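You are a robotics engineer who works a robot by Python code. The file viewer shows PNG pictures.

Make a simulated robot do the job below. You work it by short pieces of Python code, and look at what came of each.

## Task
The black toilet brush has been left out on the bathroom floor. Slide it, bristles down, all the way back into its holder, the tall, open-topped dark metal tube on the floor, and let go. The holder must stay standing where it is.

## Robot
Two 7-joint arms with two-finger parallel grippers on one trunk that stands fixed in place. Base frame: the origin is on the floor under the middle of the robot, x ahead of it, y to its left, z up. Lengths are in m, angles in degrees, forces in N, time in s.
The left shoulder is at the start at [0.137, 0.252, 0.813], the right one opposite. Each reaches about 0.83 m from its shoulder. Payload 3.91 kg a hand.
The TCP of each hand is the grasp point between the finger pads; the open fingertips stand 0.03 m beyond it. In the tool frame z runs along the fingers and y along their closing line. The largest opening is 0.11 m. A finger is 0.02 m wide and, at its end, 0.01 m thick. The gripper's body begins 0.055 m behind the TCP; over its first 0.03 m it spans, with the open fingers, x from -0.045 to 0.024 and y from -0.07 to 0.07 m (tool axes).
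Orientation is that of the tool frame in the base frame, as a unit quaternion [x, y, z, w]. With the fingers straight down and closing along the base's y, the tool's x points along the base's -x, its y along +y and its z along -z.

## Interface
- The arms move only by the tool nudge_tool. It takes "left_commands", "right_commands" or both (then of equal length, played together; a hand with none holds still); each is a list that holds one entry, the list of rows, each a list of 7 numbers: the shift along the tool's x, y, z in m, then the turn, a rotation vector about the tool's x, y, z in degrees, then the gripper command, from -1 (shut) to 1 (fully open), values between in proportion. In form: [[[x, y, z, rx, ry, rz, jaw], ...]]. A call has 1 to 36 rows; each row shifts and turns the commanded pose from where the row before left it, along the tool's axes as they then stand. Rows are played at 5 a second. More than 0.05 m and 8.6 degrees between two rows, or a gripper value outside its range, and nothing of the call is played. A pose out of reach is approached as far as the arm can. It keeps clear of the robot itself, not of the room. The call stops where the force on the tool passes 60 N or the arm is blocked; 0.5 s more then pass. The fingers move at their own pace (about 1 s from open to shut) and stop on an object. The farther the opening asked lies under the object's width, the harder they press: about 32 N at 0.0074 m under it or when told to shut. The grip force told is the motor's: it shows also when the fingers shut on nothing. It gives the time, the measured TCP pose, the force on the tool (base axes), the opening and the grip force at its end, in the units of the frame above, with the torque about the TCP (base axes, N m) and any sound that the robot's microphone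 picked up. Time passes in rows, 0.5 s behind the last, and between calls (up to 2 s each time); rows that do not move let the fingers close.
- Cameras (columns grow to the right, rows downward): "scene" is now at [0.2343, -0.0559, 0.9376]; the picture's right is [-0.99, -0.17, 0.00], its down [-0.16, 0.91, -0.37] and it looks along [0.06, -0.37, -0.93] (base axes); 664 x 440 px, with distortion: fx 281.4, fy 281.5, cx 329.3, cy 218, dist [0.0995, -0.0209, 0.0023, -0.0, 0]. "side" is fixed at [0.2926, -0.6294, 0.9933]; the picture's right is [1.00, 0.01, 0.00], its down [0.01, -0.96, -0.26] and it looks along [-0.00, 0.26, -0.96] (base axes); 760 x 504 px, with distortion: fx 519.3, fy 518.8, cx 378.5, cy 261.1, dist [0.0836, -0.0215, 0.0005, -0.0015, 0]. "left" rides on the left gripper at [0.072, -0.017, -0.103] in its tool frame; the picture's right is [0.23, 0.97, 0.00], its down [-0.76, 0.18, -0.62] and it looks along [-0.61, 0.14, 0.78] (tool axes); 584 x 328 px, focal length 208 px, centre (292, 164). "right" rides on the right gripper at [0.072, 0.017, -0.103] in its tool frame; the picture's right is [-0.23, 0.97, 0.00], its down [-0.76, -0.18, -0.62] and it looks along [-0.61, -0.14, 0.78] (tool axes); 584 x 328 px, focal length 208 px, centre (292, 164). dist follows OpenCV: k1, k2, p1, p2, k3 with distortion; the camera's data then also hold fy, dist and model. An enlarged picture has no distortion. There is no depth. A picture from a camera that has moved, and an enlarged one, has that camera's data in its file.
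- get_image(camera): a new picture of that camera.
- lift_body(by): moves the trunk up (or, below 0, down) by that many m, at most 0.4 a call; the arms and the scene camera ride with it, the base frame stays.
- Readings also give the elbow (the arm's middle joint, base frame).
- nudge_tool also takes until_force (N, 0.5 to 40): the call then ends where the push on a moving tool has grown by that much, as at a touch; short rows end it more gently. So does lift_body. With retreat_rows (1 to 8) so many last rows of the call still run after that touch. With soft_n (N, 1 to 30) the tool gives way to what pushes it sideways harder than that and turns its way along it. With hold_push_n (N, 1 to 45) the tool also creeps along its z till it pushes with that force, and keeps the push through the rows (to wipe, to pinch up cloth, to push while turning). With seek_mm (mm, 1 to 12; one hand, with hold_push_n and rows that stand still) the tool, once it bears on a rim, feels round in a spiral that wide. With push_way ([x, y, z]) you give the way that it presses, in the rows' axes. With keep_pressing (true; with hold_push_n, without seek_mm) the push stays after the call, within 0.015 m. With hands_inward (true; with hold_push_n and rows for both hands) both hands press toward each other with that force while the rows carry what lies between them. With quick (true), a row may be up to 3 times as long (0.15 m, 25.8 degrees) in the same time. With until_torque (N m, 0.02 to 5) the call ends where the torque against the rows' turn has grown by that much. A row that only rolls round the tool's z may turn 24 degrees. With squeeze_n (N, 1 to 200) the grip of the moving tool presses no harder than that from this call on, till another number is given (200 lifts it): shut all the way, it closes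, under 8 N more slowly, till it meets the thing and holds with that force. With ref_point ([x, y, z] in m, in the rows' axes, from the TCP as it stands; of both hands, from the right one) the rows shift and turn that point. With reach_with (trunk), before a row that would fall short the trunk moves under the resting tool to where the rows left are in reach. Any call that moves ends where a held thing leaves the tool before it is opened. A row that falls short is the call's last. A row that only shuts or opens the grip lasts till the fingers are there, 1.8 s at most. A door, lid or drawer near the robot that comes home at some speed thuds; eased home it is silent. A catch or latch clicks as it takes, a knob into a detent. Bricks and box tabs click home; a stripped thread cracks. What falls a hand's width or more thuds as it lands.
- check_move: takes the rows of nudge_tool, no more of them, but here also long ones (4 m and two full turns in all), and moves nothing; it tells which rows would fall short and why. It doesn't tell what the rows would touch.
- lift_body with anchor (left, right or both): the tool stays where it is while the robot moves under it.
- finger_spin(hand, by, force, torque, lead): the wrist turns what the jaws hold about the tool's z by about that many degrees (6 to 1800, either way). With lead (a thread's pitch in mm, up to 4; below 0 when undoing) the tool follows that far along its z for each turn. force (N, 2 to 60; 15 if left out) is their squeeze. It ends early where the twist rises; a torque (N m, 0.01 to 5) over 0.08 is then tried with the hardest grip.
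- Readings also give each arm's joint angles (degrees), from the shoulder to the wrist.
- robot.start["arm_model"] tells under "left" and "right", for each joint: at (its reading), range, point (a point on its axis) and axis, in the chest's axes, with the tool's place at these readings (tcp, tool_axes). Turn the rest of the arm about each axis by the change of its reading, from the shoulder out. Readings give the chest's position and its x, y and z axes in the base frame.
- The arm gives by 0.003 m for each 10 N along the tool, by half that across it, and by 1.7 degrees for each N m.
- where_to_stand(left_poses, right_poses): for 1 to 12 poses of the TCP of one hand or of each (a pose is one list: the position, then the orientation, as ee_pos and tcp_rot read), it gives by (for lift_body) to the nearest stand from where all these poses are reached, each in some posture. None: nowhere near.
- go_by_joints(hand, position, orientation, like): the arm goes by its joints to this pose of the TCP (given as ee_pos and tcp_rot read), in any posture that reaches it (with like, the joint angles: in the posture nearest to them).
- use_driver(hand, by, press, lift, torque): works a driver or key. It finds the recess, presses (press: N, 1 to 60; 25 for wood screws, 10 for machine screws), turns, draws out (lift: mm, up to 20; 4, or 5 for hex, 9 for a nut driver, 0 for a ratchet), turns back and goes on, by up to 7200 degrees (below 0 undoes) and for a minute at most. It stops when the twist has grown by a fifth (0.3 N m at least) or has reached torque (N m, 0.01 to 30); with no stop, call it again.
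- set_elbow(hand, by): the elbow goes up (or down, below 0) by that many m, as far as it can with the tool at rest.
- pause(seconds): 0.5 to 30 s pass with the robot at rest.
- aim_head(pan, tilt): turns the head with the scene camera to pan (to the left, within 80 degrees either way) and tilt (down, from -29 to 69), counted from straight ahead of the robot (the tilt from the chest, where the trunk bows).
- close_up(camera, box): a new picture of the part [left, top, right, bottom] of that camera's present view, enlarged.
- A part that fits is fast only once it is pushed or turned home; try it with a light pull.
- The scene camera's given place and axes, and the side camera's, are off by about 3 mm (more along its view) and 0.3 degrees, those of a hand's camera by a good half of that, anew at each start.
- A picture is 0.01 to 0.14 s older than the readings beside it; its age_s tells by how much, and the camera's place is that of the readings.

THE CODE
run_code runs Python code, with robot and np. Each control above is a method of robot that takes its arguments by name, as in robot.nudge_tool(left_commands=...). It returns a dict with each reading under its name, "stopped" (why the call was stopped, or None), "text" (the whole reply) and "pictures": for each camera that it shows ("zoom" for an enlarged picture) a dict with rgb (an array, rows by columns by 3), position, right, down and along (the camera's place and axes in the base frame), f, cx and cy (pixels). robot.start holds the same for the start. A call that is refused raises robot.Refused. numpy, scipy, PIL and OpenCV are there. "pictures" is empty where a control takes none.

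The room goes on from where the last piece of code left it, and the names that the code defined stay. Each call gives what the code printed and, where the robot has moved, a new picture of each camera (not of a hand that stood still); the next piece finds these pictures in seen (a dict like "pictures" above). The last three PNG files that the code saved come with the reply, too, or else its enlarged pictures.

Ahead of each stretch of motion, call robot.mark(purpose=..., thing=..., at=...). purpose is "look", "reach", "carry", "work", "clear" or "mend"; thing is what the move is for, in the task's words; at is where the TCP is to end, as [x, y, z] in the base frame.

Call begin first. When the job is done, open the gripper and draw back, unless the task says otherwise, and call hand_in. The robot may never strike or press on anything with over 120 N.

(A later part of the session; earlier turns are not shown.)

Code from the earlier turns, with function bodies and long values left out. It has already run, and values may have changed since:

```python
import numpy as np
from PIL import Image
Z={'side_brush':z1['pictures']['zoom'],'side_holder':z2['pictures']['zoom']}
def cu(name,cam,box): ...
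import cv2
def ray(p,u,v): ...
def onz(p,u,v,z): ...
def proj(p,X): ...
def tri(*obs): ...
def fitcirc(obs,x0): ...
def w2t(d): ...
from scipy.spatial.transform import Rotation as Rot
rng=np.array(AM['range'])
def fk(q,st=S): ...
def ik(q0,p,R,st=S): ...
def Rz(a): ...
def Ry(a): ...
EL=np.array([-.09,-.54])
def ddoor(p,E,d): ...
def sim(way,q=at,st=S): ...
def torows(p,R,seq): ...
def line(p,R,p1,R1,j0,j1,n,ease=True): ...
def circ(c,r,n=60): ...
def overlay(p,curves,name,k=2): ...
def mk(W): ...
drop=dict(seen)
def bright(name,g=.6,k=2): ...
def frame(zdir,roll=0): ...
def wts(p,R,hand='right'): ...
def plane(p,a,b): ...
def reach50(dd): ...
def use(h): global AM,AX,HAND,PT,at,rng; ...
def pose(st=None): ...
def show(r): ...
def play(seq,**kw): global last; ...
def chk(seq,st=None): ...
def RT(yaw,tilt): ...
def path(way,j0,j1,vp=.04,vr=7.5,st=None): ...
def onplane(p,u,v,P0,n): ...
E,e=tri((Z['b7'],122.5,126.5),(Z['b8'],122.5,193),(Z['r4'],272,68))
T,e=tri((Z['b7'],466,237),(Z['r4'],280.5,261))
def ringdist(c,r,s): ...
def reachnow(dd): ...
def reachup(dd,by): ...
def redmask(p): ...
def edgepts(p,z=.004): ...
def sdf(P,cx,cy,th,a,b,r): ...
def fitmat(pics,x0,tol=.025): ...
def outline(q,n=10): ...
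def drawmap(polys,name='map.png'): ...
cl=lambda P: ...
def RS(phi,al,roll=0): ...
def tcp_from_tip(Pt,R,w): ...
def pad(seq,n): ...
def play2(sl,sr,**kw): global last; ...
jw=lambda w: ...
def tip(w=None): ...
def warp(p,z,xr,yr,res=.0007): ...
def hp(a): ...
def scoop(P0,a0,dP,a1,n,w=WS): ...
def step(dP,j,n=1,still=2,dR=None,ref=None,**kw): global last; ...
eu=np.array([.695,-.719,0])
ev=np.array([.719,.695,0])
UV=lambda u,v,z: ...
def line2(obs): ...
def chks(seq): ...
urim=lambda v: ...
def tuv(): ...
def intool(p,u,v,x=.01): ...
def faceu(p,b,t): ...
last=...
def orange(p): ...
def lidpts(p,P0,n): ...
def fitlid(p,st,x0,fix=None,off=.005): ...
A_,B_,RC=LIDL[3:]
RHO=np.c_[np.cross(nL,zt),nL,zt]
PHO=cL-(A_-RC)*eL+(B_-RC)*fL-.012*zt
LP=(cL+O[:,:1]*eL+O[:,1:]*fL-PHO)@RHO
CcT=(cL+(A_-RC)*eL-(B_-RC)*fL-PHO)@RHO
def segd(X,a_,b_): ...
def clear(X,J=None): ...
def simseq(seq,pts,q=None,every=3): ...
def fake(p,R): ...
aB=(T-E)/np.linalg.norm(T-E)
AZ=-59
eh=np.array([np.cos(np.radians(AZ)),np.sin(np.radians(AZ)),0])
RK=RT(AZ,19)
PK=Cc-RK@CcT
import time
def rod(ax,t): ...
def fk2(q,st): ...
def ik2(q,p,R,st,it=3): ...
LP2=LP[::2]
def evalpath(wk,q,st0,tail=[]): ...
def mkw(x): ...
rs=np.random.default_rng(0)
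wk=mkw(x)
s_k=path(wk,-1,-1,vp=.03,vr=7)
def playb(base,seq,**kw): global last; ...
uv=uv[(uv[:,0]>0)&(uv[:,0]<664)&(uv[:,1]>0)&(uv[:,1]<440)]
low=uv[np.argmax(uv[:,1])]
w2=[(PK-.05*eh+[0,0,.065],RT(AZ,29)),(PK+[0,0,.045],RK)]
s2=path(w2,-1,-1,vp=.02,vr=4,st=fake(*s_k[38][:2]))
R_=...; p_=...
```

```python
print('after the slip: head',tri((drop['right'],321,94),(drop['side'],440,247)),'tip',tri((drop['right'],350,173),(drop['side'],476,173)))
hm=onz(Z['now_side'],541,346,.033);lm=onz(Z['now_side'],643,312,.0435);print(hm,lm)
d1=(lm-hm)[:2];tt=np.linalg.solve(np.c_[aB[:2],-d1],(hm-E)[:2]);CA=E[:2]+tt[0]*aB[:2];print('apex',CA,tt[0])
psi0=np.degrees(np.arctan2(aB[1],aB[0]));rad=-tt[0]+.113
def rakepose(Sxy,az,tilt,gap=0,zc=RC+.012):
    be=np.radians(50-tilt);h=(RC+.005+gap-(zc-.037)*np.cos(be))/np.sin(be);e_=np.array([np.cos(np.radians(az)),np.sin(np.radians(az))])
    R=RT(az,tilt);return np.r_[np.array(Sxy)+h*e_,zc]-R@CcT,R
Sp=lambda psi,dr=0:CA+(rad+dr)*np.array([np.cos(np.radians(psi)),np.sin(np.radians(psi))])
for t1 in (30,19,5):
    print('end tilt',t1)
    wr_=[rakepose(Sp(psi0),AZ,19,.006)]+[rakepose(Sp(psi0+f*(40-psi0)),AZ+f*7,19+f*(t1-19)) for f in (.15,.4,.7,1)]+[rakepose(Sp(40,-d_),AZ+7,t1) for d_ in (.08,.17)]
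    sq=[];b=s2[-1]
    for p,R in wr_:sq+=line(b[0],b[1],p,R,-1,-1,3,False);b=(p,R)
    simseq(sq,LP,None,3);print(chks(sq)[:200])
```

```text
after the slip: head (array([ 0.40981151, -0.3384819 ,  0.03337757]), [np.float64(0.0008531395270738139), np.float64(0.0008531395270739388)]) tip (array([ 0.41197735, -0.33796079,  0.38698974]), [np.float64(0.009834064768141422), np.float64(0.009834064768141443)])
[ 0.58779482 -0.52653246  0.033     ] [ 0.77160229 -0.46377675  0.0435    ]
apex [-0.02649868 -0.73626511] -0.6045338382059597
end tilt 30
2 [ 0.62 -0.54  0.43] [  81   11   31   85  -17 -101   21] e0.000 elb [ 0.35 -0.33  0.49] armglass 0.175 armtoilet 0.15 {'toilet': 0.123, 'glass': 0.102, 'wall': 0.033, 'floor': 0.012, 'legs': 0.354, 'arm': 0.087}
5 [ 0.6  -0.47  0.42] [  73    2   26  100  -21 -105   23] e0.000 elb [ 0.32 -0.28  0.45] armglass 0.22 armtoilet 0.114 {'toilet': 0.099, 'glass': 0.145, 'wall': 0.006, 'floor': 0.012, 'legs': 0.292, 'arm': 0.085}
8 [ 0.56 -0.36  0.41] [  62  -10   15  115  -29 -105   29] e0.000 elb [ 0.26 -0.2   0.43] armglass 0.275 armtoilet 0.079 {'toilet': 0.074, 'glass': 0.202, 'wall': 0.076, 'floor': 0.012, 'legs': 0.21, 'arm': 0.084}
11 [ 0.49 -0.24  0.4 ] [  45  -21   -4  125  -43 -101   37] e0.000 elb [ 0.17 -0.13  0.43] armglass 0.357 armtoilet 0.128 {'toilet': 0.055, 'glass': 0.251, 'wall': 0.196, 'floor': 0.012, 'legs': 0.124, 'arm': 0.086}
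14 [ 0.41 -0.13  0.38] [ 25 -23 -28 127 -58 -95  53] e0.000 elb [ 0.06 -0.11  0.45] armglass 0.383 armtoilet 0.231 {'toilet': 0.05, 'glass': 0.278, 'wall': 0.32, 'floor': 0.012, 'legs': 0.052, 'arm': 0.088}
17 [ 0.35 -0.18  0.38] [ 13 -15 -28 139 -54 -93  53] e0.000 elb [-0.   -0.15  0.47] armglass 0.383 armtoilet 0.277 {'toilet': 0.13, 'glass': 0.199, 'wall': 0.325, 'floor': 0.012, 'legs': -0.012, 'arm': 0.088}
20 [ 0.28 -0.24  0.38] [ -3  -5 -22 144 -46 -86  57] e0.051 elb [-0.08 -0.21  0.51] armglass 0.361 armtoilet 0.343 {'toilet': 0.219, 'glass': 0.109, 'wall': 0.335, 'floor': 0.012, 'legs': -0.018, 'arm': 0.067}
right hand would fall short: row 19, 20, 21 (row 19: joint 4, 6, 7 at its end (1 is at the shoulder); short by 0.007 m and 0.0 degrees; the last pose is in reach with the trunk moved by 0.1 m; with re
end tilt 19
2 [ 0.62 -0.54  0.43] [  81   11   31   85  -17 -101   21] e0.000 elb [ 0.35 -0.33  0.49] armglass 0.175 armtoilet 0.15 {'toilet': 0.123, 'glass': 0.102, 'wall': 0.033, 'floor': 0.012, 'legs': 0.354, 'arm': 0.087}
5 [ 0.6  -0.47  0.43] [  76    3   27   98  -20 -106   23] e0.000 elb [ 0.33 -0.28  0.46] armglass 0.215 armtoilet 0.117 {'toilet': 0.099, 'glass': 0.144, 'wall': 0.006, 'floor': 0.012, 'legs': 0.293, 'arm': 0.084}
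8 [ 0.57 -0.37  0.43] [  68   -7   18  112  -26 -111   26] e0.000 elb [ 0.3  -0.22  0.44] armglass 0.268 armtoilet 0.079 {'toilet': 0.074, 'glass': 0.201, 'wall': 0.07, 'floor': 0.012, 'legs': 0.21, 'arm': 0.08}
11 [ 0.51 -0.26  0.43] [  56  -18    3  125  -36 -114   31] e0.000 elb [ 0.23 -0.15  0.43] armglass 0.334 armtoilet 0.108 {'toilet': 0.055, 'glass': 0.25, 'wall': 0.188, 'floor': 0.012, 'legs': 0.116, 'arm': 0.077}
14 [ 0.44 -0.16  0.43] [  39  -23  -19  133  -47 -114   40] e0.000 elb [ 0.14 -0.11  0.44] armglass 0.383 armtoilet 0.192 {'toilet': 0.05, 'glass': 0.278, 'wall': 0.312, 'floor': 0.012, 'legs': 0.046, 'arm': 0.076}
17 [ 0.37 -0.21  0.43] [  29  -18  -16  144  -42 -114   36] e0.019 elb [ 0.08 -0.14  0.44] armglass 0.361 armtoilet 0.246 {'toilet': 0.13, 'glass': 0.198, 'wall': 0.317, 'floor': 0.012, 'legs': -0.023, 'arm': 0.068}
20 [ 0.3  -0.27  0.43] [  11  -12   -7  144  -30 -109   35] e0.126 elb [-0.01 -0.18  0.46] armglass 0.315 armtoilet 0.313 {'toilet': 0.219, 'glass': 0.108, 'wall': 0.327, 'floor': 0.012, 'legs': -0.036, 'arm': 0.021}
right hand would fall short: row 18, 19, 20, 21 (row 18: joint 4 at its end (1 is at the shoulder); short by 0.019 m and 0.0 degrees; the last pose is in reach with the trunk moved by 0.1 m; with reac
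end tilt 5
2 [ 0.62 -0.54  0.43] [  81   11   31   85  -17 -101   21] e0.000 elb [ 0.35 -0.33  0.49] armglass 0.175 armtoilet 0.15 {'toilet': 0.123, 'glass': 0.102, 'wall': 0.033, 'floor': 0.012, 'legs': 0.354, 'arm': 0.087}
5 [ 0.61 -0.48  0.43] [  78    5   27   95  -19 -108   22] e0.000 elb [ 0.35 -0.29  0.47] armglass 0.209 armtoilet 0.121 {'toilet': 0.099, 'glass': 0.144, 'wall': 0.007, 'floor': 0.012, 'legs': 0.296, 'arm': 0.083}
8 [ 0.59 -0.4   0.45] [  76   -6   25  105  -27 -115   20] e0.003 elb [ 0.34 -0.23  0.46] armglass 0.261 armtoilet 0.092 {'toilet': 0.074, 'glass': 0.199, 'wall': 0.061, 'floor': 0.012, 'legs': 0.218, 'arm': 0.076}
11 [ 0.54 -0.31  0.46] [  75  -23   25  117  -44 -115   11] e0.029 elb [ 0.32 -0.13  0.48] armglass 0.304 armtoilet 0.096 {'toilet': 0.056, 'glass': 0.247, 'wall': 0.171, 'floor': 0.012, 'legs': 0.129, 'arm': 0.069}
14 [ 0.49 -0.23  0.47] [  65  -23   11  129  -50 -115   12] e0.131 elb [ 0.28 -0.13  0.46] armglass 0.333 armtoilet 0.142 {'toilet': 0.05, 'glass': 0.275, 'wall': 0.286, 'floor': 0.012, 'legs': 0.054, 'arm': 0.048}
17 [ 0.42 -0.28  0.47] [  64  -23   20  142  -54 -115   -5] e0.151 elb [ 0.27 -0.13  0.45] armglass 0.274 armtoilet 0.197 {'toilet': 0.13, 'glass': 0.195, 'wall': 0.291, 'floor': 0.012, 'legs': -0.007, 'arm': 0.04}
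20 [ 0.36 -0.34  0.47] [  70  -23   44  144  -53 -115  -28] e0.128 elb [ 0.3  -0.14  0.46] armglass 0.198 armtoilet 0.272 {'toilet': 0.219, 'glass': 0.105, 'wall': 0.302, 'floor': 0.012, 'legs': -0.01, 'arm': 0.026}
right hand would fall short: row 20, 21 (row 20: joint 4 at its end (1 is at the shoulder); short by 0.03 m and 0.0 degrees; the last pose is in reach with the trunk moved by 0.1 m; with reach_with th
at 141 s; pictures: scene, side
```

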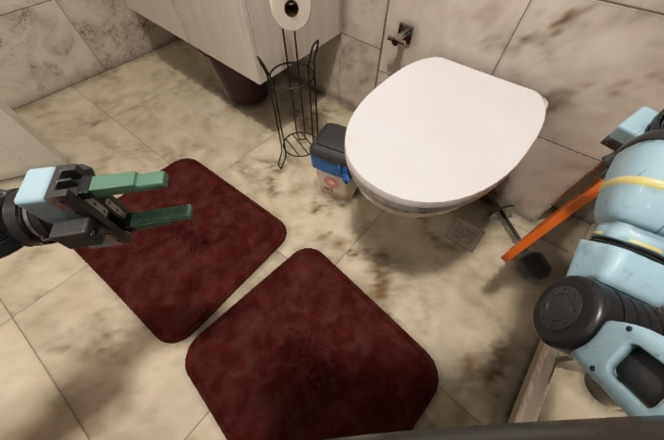

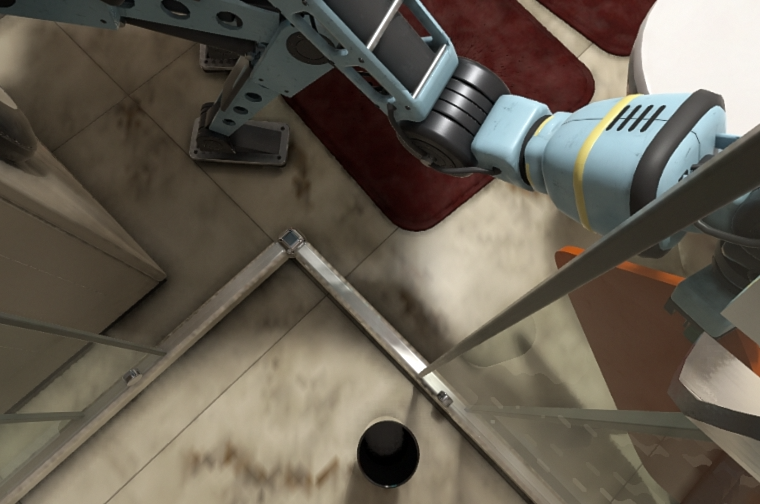

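```python
S0=Sp(psi0);S1=S0-.085*eh[:2];print(S0,S1,np.linalg.norm(S1-CA)-rad,np.degrees(np.arctan2(*(S1-CA)[::-1])))
wr_=[rakepose(S0,AZ,19,.006),rakepose(S1,AZ,19),rakepose(Sp(22,-.028),AZ+1,24)]
sq=line(s2[-1][0],s2[-1][1],*wr_[0],-1,-1,6,False)
sq2=line(*wr_[0],*wr_[1],-1,-1,10,False)+line(*wr_[1],*wr_[2],-1,-1,11,False)
simseq(sq+sq2,LP,None,3);t=chks(sq+sq2);print(t)
if t.startswith('every') and min(clear(p+LP@R.T)['wall'] for p,R,j in sq+sq2)>.025:
    r=playb(s2[-1],sq,until_force=3)
    if not r['stopped']: r=playb(sq[-1],sq2)
```

```text
[ 0.68660634 -0.65666585] [ 0.6428281  -0.58380663] -0.031063206077426964 12.831837005901228
2 [ 0.62 -0.55  0.45] [  83   11   30   86  -18 -104   20] e0.000 elb [ 0.36 -0.33  0.49] armglass 0.174 armtoilet 0.157 {'toilet': 0.124, 'glass': 0.101, 'wall': 0.033, 'floor': 0.036, 'legs': 0.353, 'arm': 0.085}
5 [ 0.62 -0.54  0.43] [  81   11   31   85  -17 -101   21] e0.000 elb [ 0.35 -0.33  0.49] armglass 0.175 armtoilet 0.15 {'toilet': 0.123, 'glass': 0.102, 'wall': 0.033, 'floor': 0.012, 'legs': 0.354, 'arm': 0.087}
8 [ 0.6  -0.52  0.43] [  78    8   30   92  -18 -104   21] e0.000 elb [ 0.34 -0.31  0.47] armglass 0.185 armtoilet 0.145 {'toilet': 0.118, 'glass': 0.108, 'wall': 0.034, 'floor': 0.012, 'legs': 0.327, 'arm': 0.085}
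11 [ 0.59 -0.49  0.43] [  75    5   29   98  -19 -106   21] e0.000 elb [ 0.33 -0.29  0.46] armglass 0.195 armtoilet 0.139 {'toilet': 0.118, 'glass': 0.115, 'wall': 0.033, 'floor': 0.012, 'legs': 0.299, 'arm': 0.084}
14 [ 0.57 -0.47  0.43] [  72    2   27  104  -20 -109   22] e0.000 elb [ 0.32 -0.28  0.45] armglass 0.206 armtoilet 0.134 {'toilet': 0.118, 'glass': 0.121, 'wall': 0.033, 'floor': 0.012, 'legs': 0.272, 'arm': 0.082}
17 [ 0.56 -0.44  0.42] [  68   -2   25  109  -22 -109   23] e0.000 elb [ 0.3  -0.26  0.44] armglass 0.218 armtoilet 0.123 {'toilet': 0.113, 'glass': 0.134, 'wall': 0.036, 'floor': 0.012, 'legs': 0.246, 'arm': 0.082}
20 [ 0.55 -0.41  0.42] [  65   -5   21  114  -25 -109   26] e0.000 elb [ 0.28 -0.23  0.43] armglass 0.233 armtoilet 0.109 {'toilet': 0.106, 'glass': 0.149, 'wall': 0.057, 'floor': 0.012, 'legs': 0.221, 'arm': 0.082}
23 [ 0.54 -0.37  0.41] [  61   -9   17  118  -28 -108   28] e0.000 elb [ 0.26 -0.21  0.43] armglass 0.252 armtoilet 0.102 {'toilet': 0.099, 'glass': 0.165, 'wall': 0.085, 'floor': 0.012, 'legs': 0.199, 'arm': 0.083}
26 [ 0.53 -0.34  0.41] [  56  -13   12  121  -32 -106   31] e0.000 elb [ 0.23 -0.19  0.42] armglass 0.275 armtoilet 0.104 {'toilet': 0.091, 'glass': 0.18, 'wall': 0.113, 'floor': 0.012, 'legs': 0.178, 'arm': 0.084}
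every row is in reach
stopped None
time 143.1
right_ee_pos [0.6187, -0.5436, 0.4274]
right_tcp_rot [0.488, 0.857, -0.074, 0.148]
right_contact_force [-0.1, 0.8, -1.7]
right_ft_torque [0.05, 0.04, -0.03]
right_grip_width 0.0107
right_finger_force 32.0
right_joint angles [80.5, 10.4, 31.2, 86.0, -16.4, -101.1, 20.5]
right_elbow [0.3525, -0.3283, 0.484]
chest position [0.1406, -0.0001, 0.7567]
trunk travel left (down, up) [0.0, 0.515]
["right joints allow a turn about the tool's z of: [180.0, -240.0]"]
err [-0.0003  0.0005 -0.0002] [ 0.5 -0.9 -0.1]
stopped stopped in row 1 (right hand): the arm was blocked; the commanded pose is now the measured one
time 146.4
right_ee_pos [0.6188, -0.5414, 0.4268]
right_tcp_rot [0.488, 0.857, -0.075, 0.146]
right_contact_force [-1.1, -1.2, -0.6]
right_ft_torque [0.05, 0.01, 0.03]
right_grip_width 0.0107
right_finger_force 31.9
right_joint angles [85.4, 61.9, -40.0, 85.9, 50.3, -83.5, 74.2]
right_elbow [0.2794, -0.5347, 0.619]
chest position [0.1406, 0.0, 0.7568]
trunk travel left (down, up) [0.0, 0.515]
["right joints allow a turn about the tool's z of: [180.0, -250.0]", 'the right forearm leant on something, up to 31 N', 'stops so far: 1', 'stopped in row 1 (right hand): the arm was blocked; the commanded pose is now the measured one']
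err [ 0.0936 -0.2036  0.0186] [ 4.8  2.  -1.1]
at 146 s; pictures: scene, right, side
```

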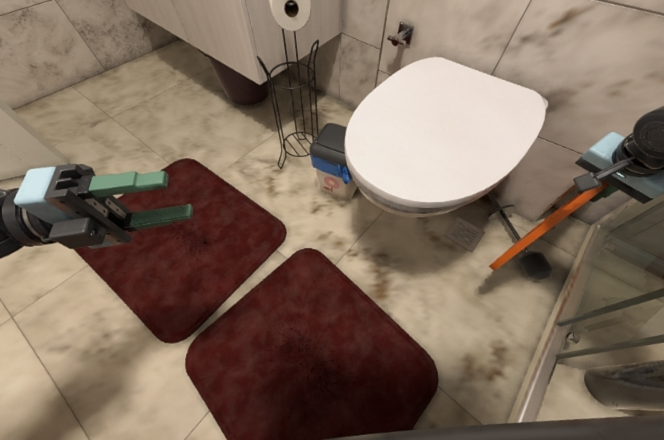

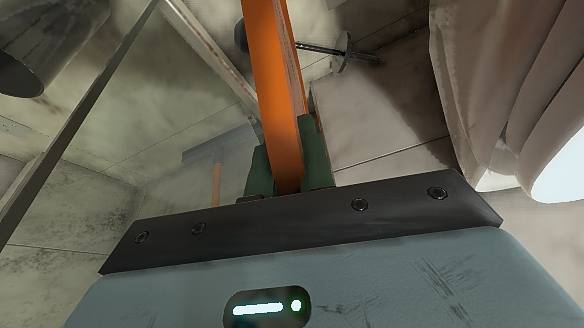

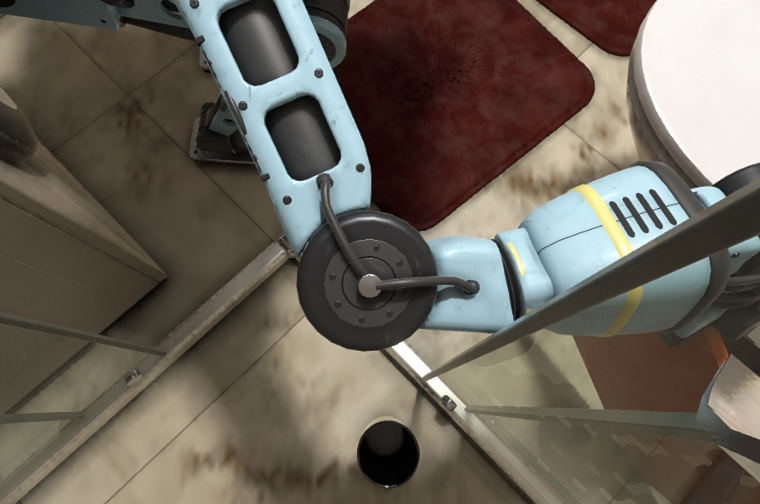

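```python
cu('side_door2','side',[400,330,520,420])
def shift(a,b,box):
    x0,y0,x1,y1=box;t=cv2.cvtColor(a['rgb'],cv2.COLOR_RGB2GRAY)[y0:y1,x0:x1];m=cv2.matchTemplate(cv2.cvtColor(b['rgb'],cv2.COLOR_RGB2GRAY),t,cv2.TM_CCOEFF_NORMED);_,s_,_,l=cv2.minMaxLoc(m)
    return onz(b,l[0],l[1],.07)-onz(a,x0,y0,.07),s_
print('door moved',shift(Z['side_door'],Z['side_door2'],(240,335,345,440)))
p_,R_=pose()
sq2=line(p_,R_,*wr_[1],-1,-1,10,False)+line(*wr_[1],*wr_[2],-1,-1,11,False)
simseq(sq2,LP,None,1)
```

```text
side_door2 {'position': array([ 0.2926, -0.6294,  0.9933]), 'right': array([1.    , 0.0059, 0.    ]), 'down': array([ 0.0057, -0.9649, -0.2625]), 'along': array([-0.0015,  0.2625, -0.9649]), 'f': 2933.6, 'cx': -77.6, 'cy': -387.1, 'age_s': 0.122, 'rgb': (505, 760, 3)}
door moved (array([ 0.00656591, -0.00648143,  0.        ]), 0.9880003929138184)
0 [ 0.61 -0.53  0.43] [ 85  62 -40  88  50 -84  76] e0.000 elb [ 0.28 -0.54  0.62] armglass 0.042 armtoilet 0.148 {'toilet': 0.117, 'glass': 0.107, 'wall': 0.029, 'floor': 0.011, 'legs': 0.344, 'arm': 0.088}
1 [ 0.61 -0.53  0.43] [ 84  63 -40  90  50 -85  77] e0.000 elb [ 0.27 -0.54  0.62] armglass 0.044 armtoilet 0.146 {'toilet': 0.116, 'glass': 0.109, 'wall': 0.029, 'floor': 0.011, 'legs': 0.335, 'arm': 0.088}
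2 [ 0.6  -0.52  0.43] [ 83  63 -40  92  50 -85  79] e0.000 elb [ 0.27 -0.54  0.62] armglass 0.046 armtoilet 0.144 {'toilet': 0.115, 'glass': 0.111, 'wall': 0.03, 'floor': 0.011, 'legs': 0.326, 'arm': 0.088}
3 [ 0.6  -0.51  0.43] [ 83  63 -40  94  50 -86  81] e0.000 elb [ 0.27 -0.54  0.62] armglass 0.049 armtoilet 0.142 {'toilet': 0.115, 'glass': 0.112, 'wall': 0.031, 'floor': 0.011, 'legs': 0.317, 'arm': 0.088}
4 [ 0.59 -0.5   0.43] [ 82  64 -40  96  50 -87  82] e0.000 elb [ 0.27 -0.54  0.62] armglass 0.052 armtoilet 0.141 {'toilet': 0.115, 'glass': 0.114, 'wall': 0.031, 'floor': 0.011, 'legs': 0.308, 'arm': 0.088}
5 [ 0.59 -0.49  0.43] [ 82  64 -40  98  50 -87  84] e0.000 elb [ 0.27 -0.54  0.62] armglass 0.055 armtoilet 0.139 {'toilet': 0.116, 'glass': 0.116, 'wall': 0.032, 'floor': 0.012, 'legs': 0.299, 'arm': 0.088}
6 [ 0.58 -0.49  0.43] [ 81  64 -41 100  49 -88  85] e0.000 elb [ 0.26 -0.54  0.62] armglass 0.059 armtoilet 0.137 {'toilet': 0.116, 'glass': 0.118, 'wall': 0.032, 'floor': 0.012, 'legs': 0.29, 'arm': 0.088}
7 [ 0.58 -0.48  0.43] [ 81  64 -41 102  49 -89  87] e0.000 elb [ 0.26 -0.54  0.62] armglass 0.062 armtoilet 0.135 {'toilet': 0.117, 'glass': 0.12, 'wall': 0.033, 'floor': 0.012, 'legs': 0.281, 'arm': 0.088}
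8 [ 0.57 -0.47  0.43] [ 80  64 -41 104  49 -90  89] e0.000 elb [ 0.26 -0.54  0.62] armglass 0.065 armtoilet 0.134 {'toilet': 0.117, 'glass': 0.122, 'wall': 0.033, 'floor': 0.012, 'legs': 0.272, 'arm': 0.088}
9 [ 0.57 -0.46  0.43] [ 80  64 -41 106  49 -90  90] e0.000 elb [ 0.26 -0.54  0.62] armglass 0.069 armtoilet 0.132 {'toilet': 0.118, 'glass': 0.123, 'wall': 0.033, 'floor': 0.012, 'legs': 0.263, 'arm': 0.088}
10 [ 0.57 -0.45  0.43] [ 79  64 -42 107  48 -91  92] e0.000 elb [ 0.26 -0.54  0.61] armglass 0.074 armtoilet 0.127 {'toilet': 0.115, 'glass': 0.129, 'wall': 0.033, 'floor': 0.012, 'legs': 0.254, 'arm': 0.088}
11 [ 0.56 -0.44  0.42] [ 79  63 -42 109  46 -92  94] e0.000 elb [ 0.26 -0.54  0.61] armglass 0.079 armtoilet 0.123 {'toilet': 0.113, 'glass': 0.134, 'wall': 0.036, 'floor': 0.012, 'legs': 0.246, 'arm': 0.088}
12 [ 0.56 -0.43  0.42] [ 79  62 -43 111  45 -93  96] e0.000 elb [ 0.26 -0.54  0.61] armglass 0.085 armtoilet 0.118 {'toilet': 0.111, 'glass': 0.139, 'wall': 0.042, 'floor': 0.012, 'legs': 0.237, 'arm': 0.088}
13 [ 0.55 -0.42  0.42] [ 79  62 -43 113  44 -95  97] e0.000 elb [ 0.26 -0.53  0.6 ] armglass 0.09 armtoilet 0.113 {'toilet': 0.108, 'glass': 0.144, 'wall': 0.049, 'floor': 0.012, 'legs': 0.229, 'arm': 0.088}
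14 [ 0.55 -0.41  0.42] [ 79  61 -44 114  43 -96  99] e0.000 elb [ 0.27 -0.53  0.6 ] armglass 0.094 armtoilet 0.109 {'toilet': 0.106, 'glass': 0.149, 'wall': 0.057, 'floor': 0.012, 'legs': 0.221, 'arm': 0.088}
15 [ 0.55 -0.39  0.42] [ 79  60 -45 115  41 -97 101] e0.000 elb [ 0.27 -0.53  0.59] armglass 0.097 armtoilet 0.105 {'toilet': 0.104, 'glass': 0.154, 'wall': 0.066, 'floor': 0.012, 'legs': 0.214, 'arm': 0.087}
16 [ 0.54 -0.38  0.42] [ 78  58 -46 117  40 -98 102] e0.000 elb [ 0.27 -0.52  0.59] armglass 0.1 armtoilet 0.103 {'toilet': 0.101, 'glass': 0.16, 'wall': 0.076, 'floor': 0.012, 'legs': 0.206, 'arm': 0.087}
17 [ 0.54 -0.37  0.41] [  78   57  -46  118   39 -100  104] e0.000 elb [ 0.27 -0.52  0.58] armglass 0.103 armtoilet 0.102 {'toilet': 0.099, 'glass': 0.165, 'wall': 0.085, 'floor': 0.012, 'legs': 0.199, 'arm': 0.087}
18 [ 0.53 -0.36  0.41] [  78   56  -47  119   37 -101  105] e0.000 elb [ 0.28 -0.52  0.58] armglass 0.106 armtoilet 0.103 {'toilet': 0.096, 'glass': 0.17, 'wall': 0.094, 'floor': 0.012, 'legs': 0.192, 'arm': 0.086}
19 [ 0.53 -0.35  0.41] [  78   55  -48  120   36 -103  106] e0.000 elb [ 0.28 -0.51  0.57] armglass 0.107 armtoilet 0.104 {'toilet': 0.094, 'glass': 0.175, 'wall': 0.104, 'floor': 0.012, 'legs': 0.185, 'arm': 0.086}
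20 [ 0.53 -0.34  0.41] [  78   53  -49  121   34 -104  108] e0.000 elb [ 0.28 -0.51  0.57] armglass 0.109 armtoilet 0.104 {'toilet': 0.091, 'glass': 0.18, 'wall': 0.113, 'floor': 0.012, 'legs': 0.178, 'arm': 0.085}
at 146 s; pictures: side_door2.png
```

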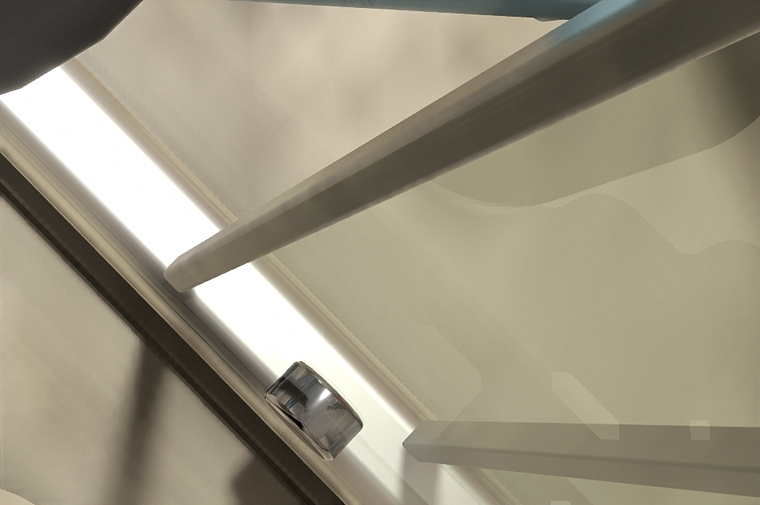

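```python
r=playb((p_,R_),sq2[:10])
cu('k3','scene',[400,160,600,340])
```

```text
stopped None
time 148.8
right_ee_pos [0.5685, -0.4611, 0.4276]
right_tcp_rot [0.483, 0.859, -0.081, 0.149]
right_contact_force [0.6, -0.6, -0.4]
right_ft_torque [-0.15, -0.36, 0.06]
right_grip_width 0.0107
right_finger_force 31.9
right_joint angles [78.6, 64.2, -39.8, 106.3, 47.8, -90.2, 89.8]
right_elbow [0.2546, -0.5436, 0.614]
chest position [0.1406, -0.0001, 0.7568]
trunk travel left (down, up) [0.0, 0.515]
["right joints allow a turn about the tool's z of: [170.0, -270.0]", 'stops so far: 1']
err [-0.0007  0.0001 -0.    ] [-0.3 -0.5  0.3]
k3 {'position': array([ 0.3142, -0.006 ,  0.8755]), 'right': array([-0.0874, -0.9962,  0.    ]), 'down': array([-0.8442,  0.0741, -0.5309]), 'along': array([ 0.5289, -0.0464, -0.8474]), 'f': 702.5, 'cx': -70.6, 'cy': 143.6, 'age_s': 0.045, 'rgb': (441, 664, 3)}
at 149 s; pictures: scene, right, side, k3.png
```

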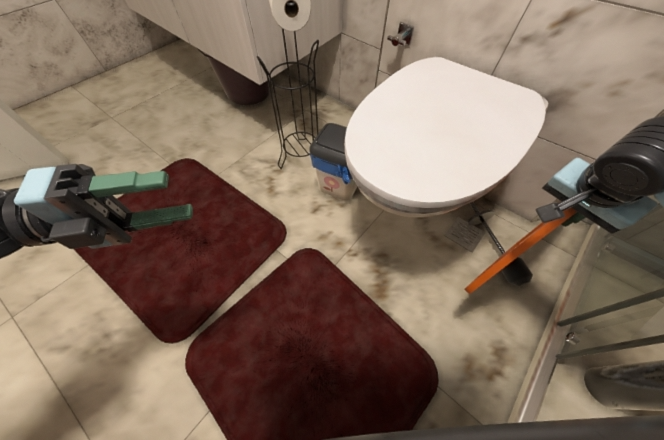

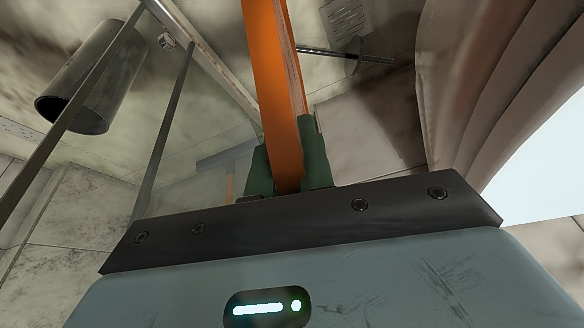

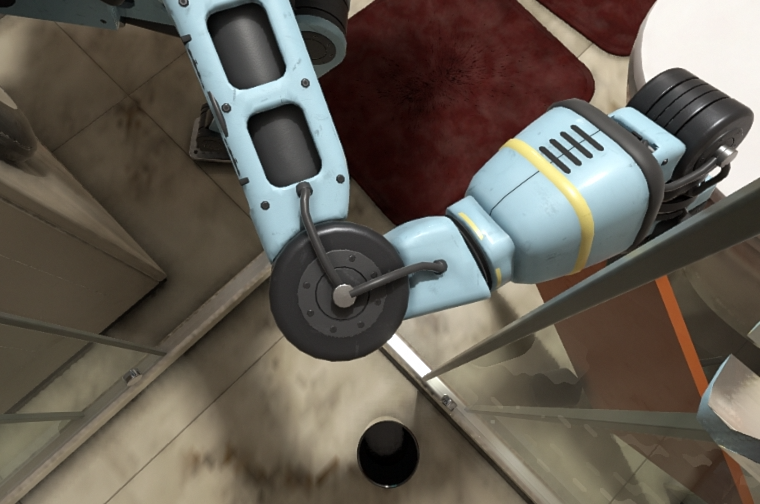

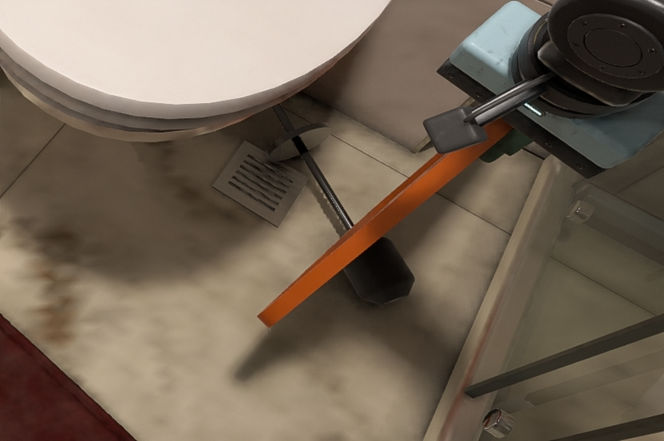

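```python
hm=onz(Z['k3'],378,270,.033);lm=onz(Z['k3'],298,143,.0435);print(hm,lm,np.degrees(np.arctan2(*(lm-hm)[1::-1])),np.linalg.norm(hm[:2]-CA)-rad+.113)
hm=onz(Z['k1'],311,322,.033);print('before',hm,np.linalg.norm(hm[:2]-CA)-rad+.113)
b=sq2[9];w3=[rakepose(Sp(17,-.018),AZ,21),rakepose(Sp(25,-.018),AZ,24)]
sq3=line(b[0],b[1],*w3[0],-1,-1,6,False)+line(*w3[0],*w3[1],-1,-1,9,False)
simseq(sq3,LP,None,3)
r=playb(b,sq3)
cu('k4','scene',[380,170,580,350])
```

```text
[ 0.60118455 -0.60394359  0.033     ] [ 0.78942522 -0.56512252  0.0435    ] 11.652796800705914 0.03694509462083963
before [ 0.61331457 -0.66850949  0.033     ] 0.038857035733562376
2 [ 0.57 -0.43  0.42] [ 79  61 -41 109  45 -94  94] e0.000 elb [ 0.27 -0.53  0.6 ] armglass 0.083 armtoilet 0.114 {'toilet': 0.104, 'glass': 0.142, 'wall': 0.034, 'floor': 0.012, 'legs': 0.246, 'arm': 0.088}
5 [ 0.56 -0.4   0.42] [ 80  58 -43 111  42 -97  97] e0.000 elb [ 0.28 -0.52  0.59] armglass 0.092 armtoilet 0.095 {'toilet': 0.091, 'glass': 0.16, 'wall': 0.051, 'floor': 0.012, 'legs': 0.23, 'arm': 0.087}
8 [ 0.55 -0.37  0.42] [  80   55  -45  115   39 -101  102] e0.000 elb [ 0.28 -0.51  0.58] armglass 0.102 armtoilet 0.089 {'toilet': 0.085, 'glass': 0.173, 'wall': 0.082, 'floor': 0.012, 'legs': 0.205, 'arm': 0.086}
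11 [ 0.54 -0.33  0.41] [  80   51  -48  119   35 -106  107] e0.000 elb [ 0.29 -0.5   0.56] armglass 0.108 armtoilet 0.092 {'toilet': 0.08, 'glass': 0.186, 'wall': 0.113, 'floor': 0.012, 'legs': 0.182, 'arm': 0.085}
14 [ 0.52 -0.3   0.41] [  80   47  -51  121   32 -110  111] e0.000 elb [ 0.3  -0.48  0.54] armglass 0.115 armtoilet 0.096 {'toilet': 0.074, 'glass': 0.199, 'wall': 0.145, 'floor': 0.012, 'legs': 0.162, 'arm': 0.082}
stopped None
time 153.0
right_ee_pos [0.5226, -0.298, 0.4079]
right_tcp_rot [0.481, 0.852, -0.102, 0.179]
right_contact_force [0.7, -0.3, -1.8]
right_ft_torque [0.19, 0.13, 0.02]
right_grip_width 0.0107
right_finger_force 32.3
right_joint angles [79.8, 47.2, -51.5, 121.7, 32.2, -109.7, 111.4]
right_elbow [0.3003, -0.4803, 0.5462]
chest position [0.1407, -0.0002, 0.7564]
trunk travel left (down, up) [0.0, 0.515]
["right joints allow a turn about the tool's z of: [70.0, -310.0]", 'stops so far: 1']
err [ 0.0002  0.001  -0.0003] [0.1 0.2 0.1]
k4 {'position': array([ 0.3143, -0.0061,  0.8751]), 'right': array([-8.740e-02, -9.962e-01, -1.000e-04]), 'down': array([-0.8443,  0.0741, -0.5308]), 'along': array([ 0.5287, -0.0463, -0.8475]), 'f': 702.8, 'cx': -25.0, 'cy': 119.2, 'age_s': 0.044, 'rgb': (441, 664, 3)}
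at 153 s; pictures: scene, right, side, k4.png
```

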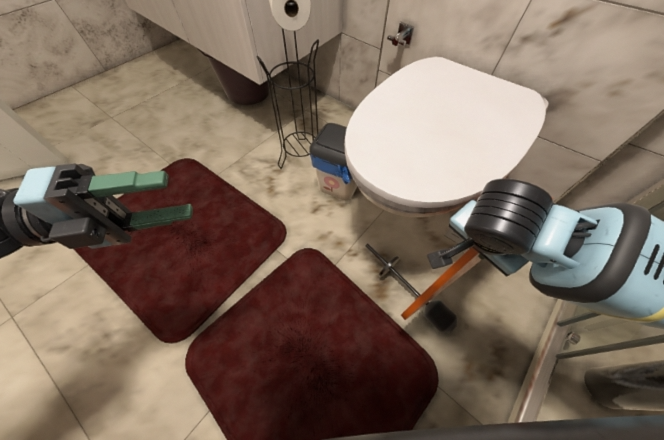

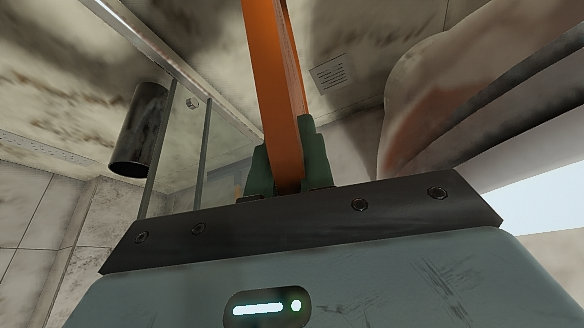

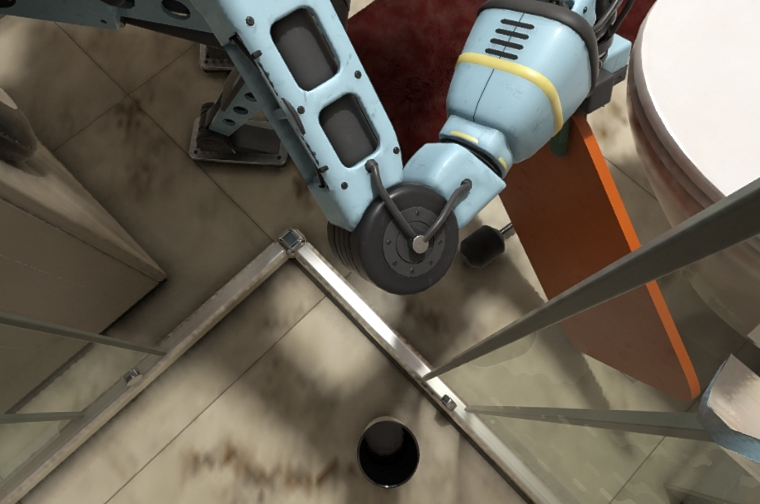

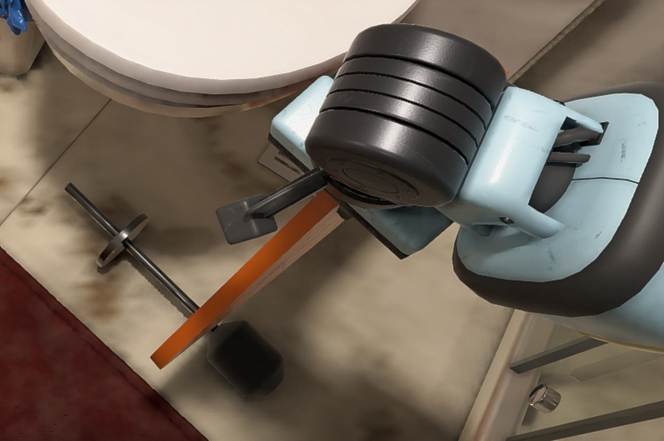

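```python
a0=robot.get_image(camera='scene')['pictures']['scene']
last=robot.pause(seconds=2)
a1=robot.get_image(camera='scene')['pictures']['scene']
Image.fromarray(np.hstack([a0['rgb'],a1['rgb']])).save('a.png')
cu('k5','scene',[310,220,500,390])
```

```text
k5 {'position': array([ 0.3143, -0.0061,  0.8751]), 'right': array([-8.740e-02, -9.962e-01, -1.000e-04]), 'down': array([-0.8443,  0.0741, -0.5307]), 'along': array([ 0.5287, -0.0463, -0.8475]), 'f': 755.1, 'cx': 135.9, 'cy': -4.7, 'age_s': 0.045, 'rgb': (441, 664, 3)}
at 156 s; pictures: scene, side, a.png, k5.png
```

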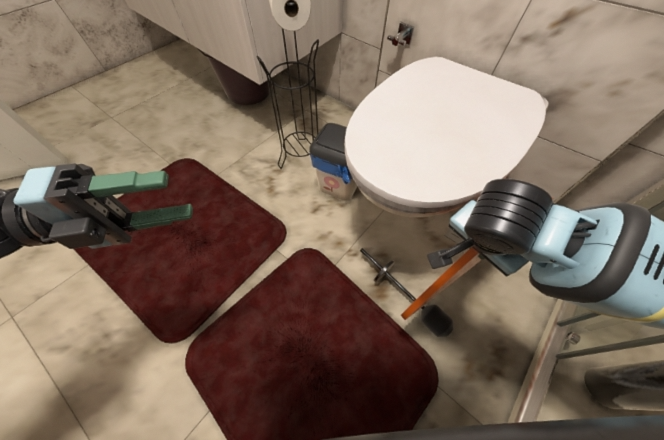

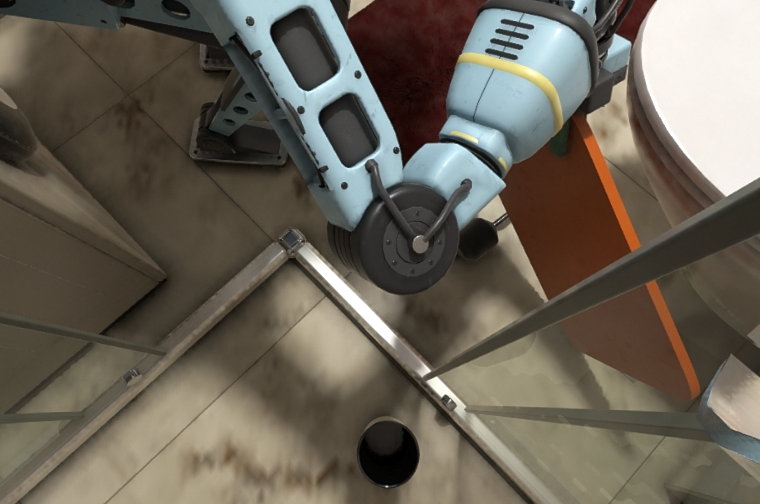

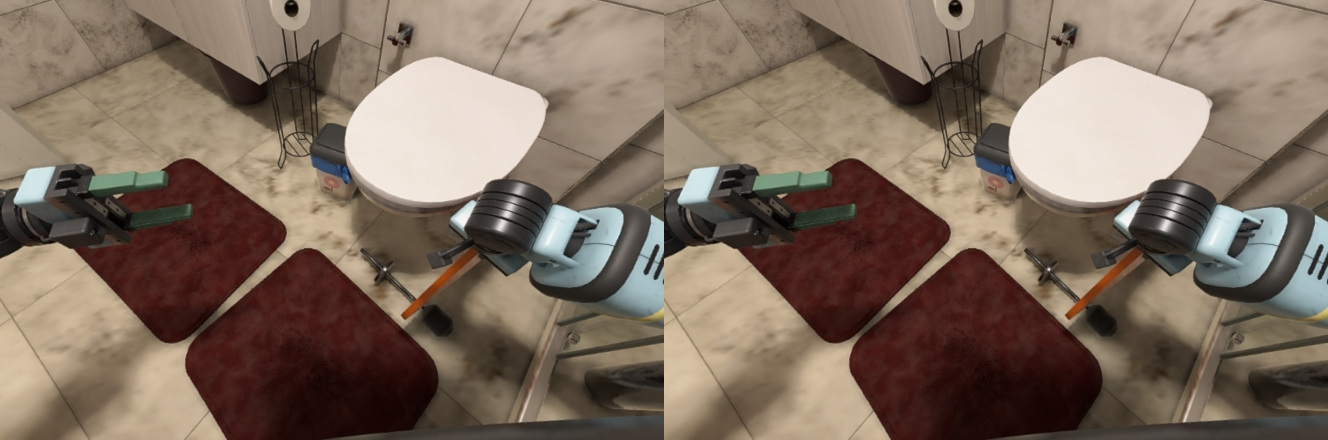

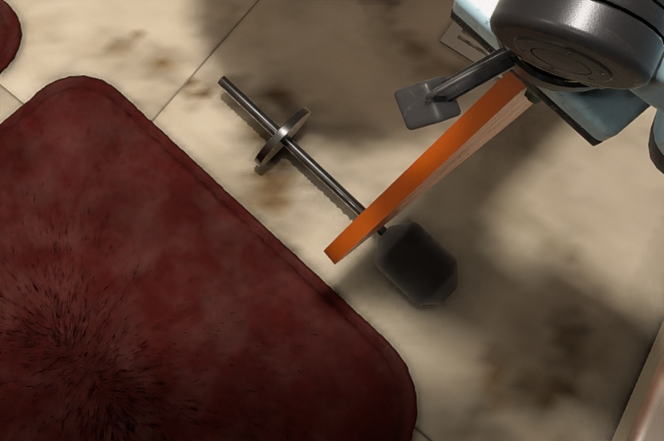

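```python
hm=onz(Z['k5'],418,264,.033);lm=onz(Z['k5'],283,137,.0435);tp=onz(Z['k5'],222,79,.049);print(hm,lm,tp,np.degrees(np.arctan2(*(tp-hm)[1::-1])))
use('right');q0=np.array(last['right_joint angles']);b=sq3[-1];st0=fake(b[0],b[1])
def armcost(q,J,p,R):
    c=((np.maximum(0,np.maximum(rng[:,0]+6-q,q-rng[:,1]+6))/4)**2).sum()
    c+=(max(0,.18-segd(J[3:4],[.23,-.11,.3],[-.2,-.11,.45])[0])/.02)**2
    X=np.linspace(J[3],J[5],5);u,v=X@eu,X@ev
    c+=(max(0,.105-np.hypot(np.maximum(.675-u,0),np.maximum(np.abs(v+.135)-.01,0)).min())/.015)**2
    c+=(max(0,.13-ddoor(J[3],EL,[-1,-.95]))/.02)**2
    return c
def evalpath(wk,q,st0):
    seq=path(wk,-1,-1,vp=.05,vr=11,st=st0);c=0.06*len(seq)
    for p,R,j in seq:
        qn,J=ik2(q,p,R,last);c+=((np.abs(qn-q)/15)**2).sum()*.03;q=qn;c+=armcost(q,J,p,R)
        X=p+LP2@R.T;o=clear(X,J)
        for k_,m_ in (('toilet',.07),('glass',.08),('wall',.07),('legs',.08),('arm',.06),('floor',.012)):c+=(max(0,m_-o[k_])/.02)**2
        c+=(max(0,.09-segd(X,hm,tp).min())/.02)**2+(max(0,.07-segd(X,[.556,.2,.57],[.535,.4,.57]).min())/.02)**2
    return c
def mkw(x):return [(x[i,:3],RS(*x[i,3:])) for i in range(len(x))]+[(PHO,RHO)]
res=[]
for x in (np.array([[.52,-.40,.52,-55,60,-90],[.53,-.32,.64,-42,110,-90],[.62,-.28,.72,5,100,-60]]),np.array([[.54,-.36,.58,-52,50,-90],[.62,-.30,.76,-25,75,-75],[.58,-.22,.68,30,85,-25]])):
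    best=evalpath(mkw(x),q0,st0);t0=time.time()
    while time.time()-t0<28:
        y=x+rs.normal(size=x.shape)*[.012,.012,.012,4,4,6]*(rs.random(x.shape)<.3);c=evalpath(mkw(y),q0,st0)
        if c<best:best,x=c,y
    print(best,np.round(x,3));res.append((best,x))
x=min(res,key=lambda t:t[0])[1]
s_b=path(mkw(x),-1,-1,vp=.03,vr=7,st=st0);simseq(s_b,LP,None,3);print(len(s_b))
```

```text
[ 0.4732372  -0.32469928  0.033     ] [ 0.62445429 -0.20494359  0.0435    ] [ 0.70180878 -0.1443497   0.049     ] 38.27445953450421
10.05578888712367 [[  0.465  -0.485   0.428 -49.271  41.158 -90.086]
 [  0.504  -0.392   0.631 -38.297 127.15  -87.446]
 [  0.658  -0.243   0.706 -11.993  96.756 -75.493]]
2.1115758006293954 [[  0.469  -0.441   0.595 -44.57   17.721 -99.984]
 [  0.502  -0.405   0.855  -8.997  62.277 -85.16 ]
 [  0.593  -0.279   0.612  42.673  87.282 -17.907]]
2 [ 0.51 -0.34  0.44] [  79   58  -45  127   42 -106  104] e0.000 elb [ 0.27 -0.52  0.59] armglass 0.104 armtoilet 0.132 {'toilet': 0.106, 'glass': 0.191, 'wall': 0.126, 'floor': 0.038, 'legs': 0.142, 'arm': 0.084}
5 [ 0.48 -0.4   0.51] [ 78  75 -35 131  61 -99  90] e0.000 elb [ 0.23 -0.57  0.67] armglass 0.099 armtoilet 0.195 {'toilet': 0.146, 'glass': 0.17, 'wall': 0.113, 'floor': 0.083, 'legs': 0.146, 'arm': 0.087}
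8 [ 0.47 -0.44  0.59] [ 81  89 -28 132  76 -94  77] e0.000 elb [ 0.19 -0.58  0.74] armglass 0.1 armtoilet 0.271 {'toilet': 0.143, 'glass': 0.135, 'wall': 0.098, 'floor': 0.163, 'legs': 0.198, 'arm': 0.088}
11 [ 0.46 -0.45  0.67] [ 88  97 -21 135  82 -94  68] e0.000 elb [ 0.16 -0.58  0.78] armglass 0.118 armtoilet 0.344 {'toilet': 0.113, 'glass': 0.123, 'wall': 0.076, 'floor': 0.286, 'legs': 0.265, 'arm': 0.088}
14 [ 0.47 -0.44  0.76] [ 93  94  -9 136  81 -99  60] e0.000 elb [ 0.16 -0.58  0.78] armglass 0.138 armtoilet 0.413 {'toilet': 0.07, 'glass': 0.129, 'wall': 0.069, 'floor': 0.443, 'legs': 0.337, 'arm': 0.086}
17 [ 0.49 -0.42  0.84] [ 108   77   -6  135   71 -107   53] e0.000 elb [ 0.24 -0.58  0.73] armglass 0.114 armtoilet 0.466 {'toilet': 0.165, 'glass': 0.168, 'wall': 0.074, 'floor': 0.588, 'legs': 0.413, 'arm': 0.081}
20 [ 0.53 -0.38  0.84] [ 91  71   6 136  65 -89  56] e0.000 elb [ 0.25 -0.57  0.68] armglass 0.103 armtoilet 0.44 {'toilet': 0.157, 'glass': 0.214, 'wall': 0.11, 'floor': 0.607, 'legs': 0.43, 'arm': 0.088}
23 [ 0.57 -0.35  0.78] [ 73  54  15 135  60 -76  56] e0.000 elb [ 0.26 -0.53  0.58] armglass 0.106 armtoilet 0.362 {'toilet': 0.131, 'glass': 0.257, 'wall': 0.131, 'floor': 0.581, 'legs': 0.406, 'arm': 0.088}
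26 [ 0.6  -0.32  0.7 ] [ 61  39  16 130  65 -62  49] e0.000 elb [ 0.24 -0.47  0.5 ] armglass 0.128 armtoilet 0.273 {'toilet': 0.108, 'glass': 0.293, 'wall': 0.143, 'floor': 0.558, 'legs': 0.375, 'arm': 0.088}
29 [ 0.6  -0.29  0.62] [ 52  29  15 124  80 -54  37] e0.000 elb [ 0.2  -0.42  0.46] armglass 0.148 armtoilet 0.187 {'toilet': 0.121, 'glass': 0.318, 'wall': 0.19, 'floor': 0.545, 'legs': 0.329, 'arm': 0.088}
32 [ 0.54 -0.24  0.58] [ 41  23  15 127  93 -56  32] e0.000 elb [ 0.15 -0.39  0.44] armglass 0.169 armtoilet 0.165 {'toilet': 0.137, 'glass': 0.322, 'wall': 0.302, 'floor': 0.545, 'legs': 0.257, 'arm': 0.088}
35 [ 0.46 -0.21  0.57] [ 28  21  17 136  99 -60  32] e0.000 elb [ 0.08 -0.38  0.44] armglass 0.191 armtoilet 0.211 {'toilet': 0.124, 'glass': 0.328, 'wall': 0.425, 'floor': 0.559, 'legs': 0.211, 'arm': 0.088}
37 [ 0.43 -0.2   0.57] [ 24  20  17 140 101 -61  32] e0.000 elb [ 0.06 -0.37  0.45] armglass 0.201 armtoilet 0.232 {'toilet': 0.12, 'glass': 0.334, 'wall': 0.467, 'floor': 0.567, 'legs': 0.203, 'arm': 0.088}
38
at 156 s; pictures: none, as the robot has not moved
```

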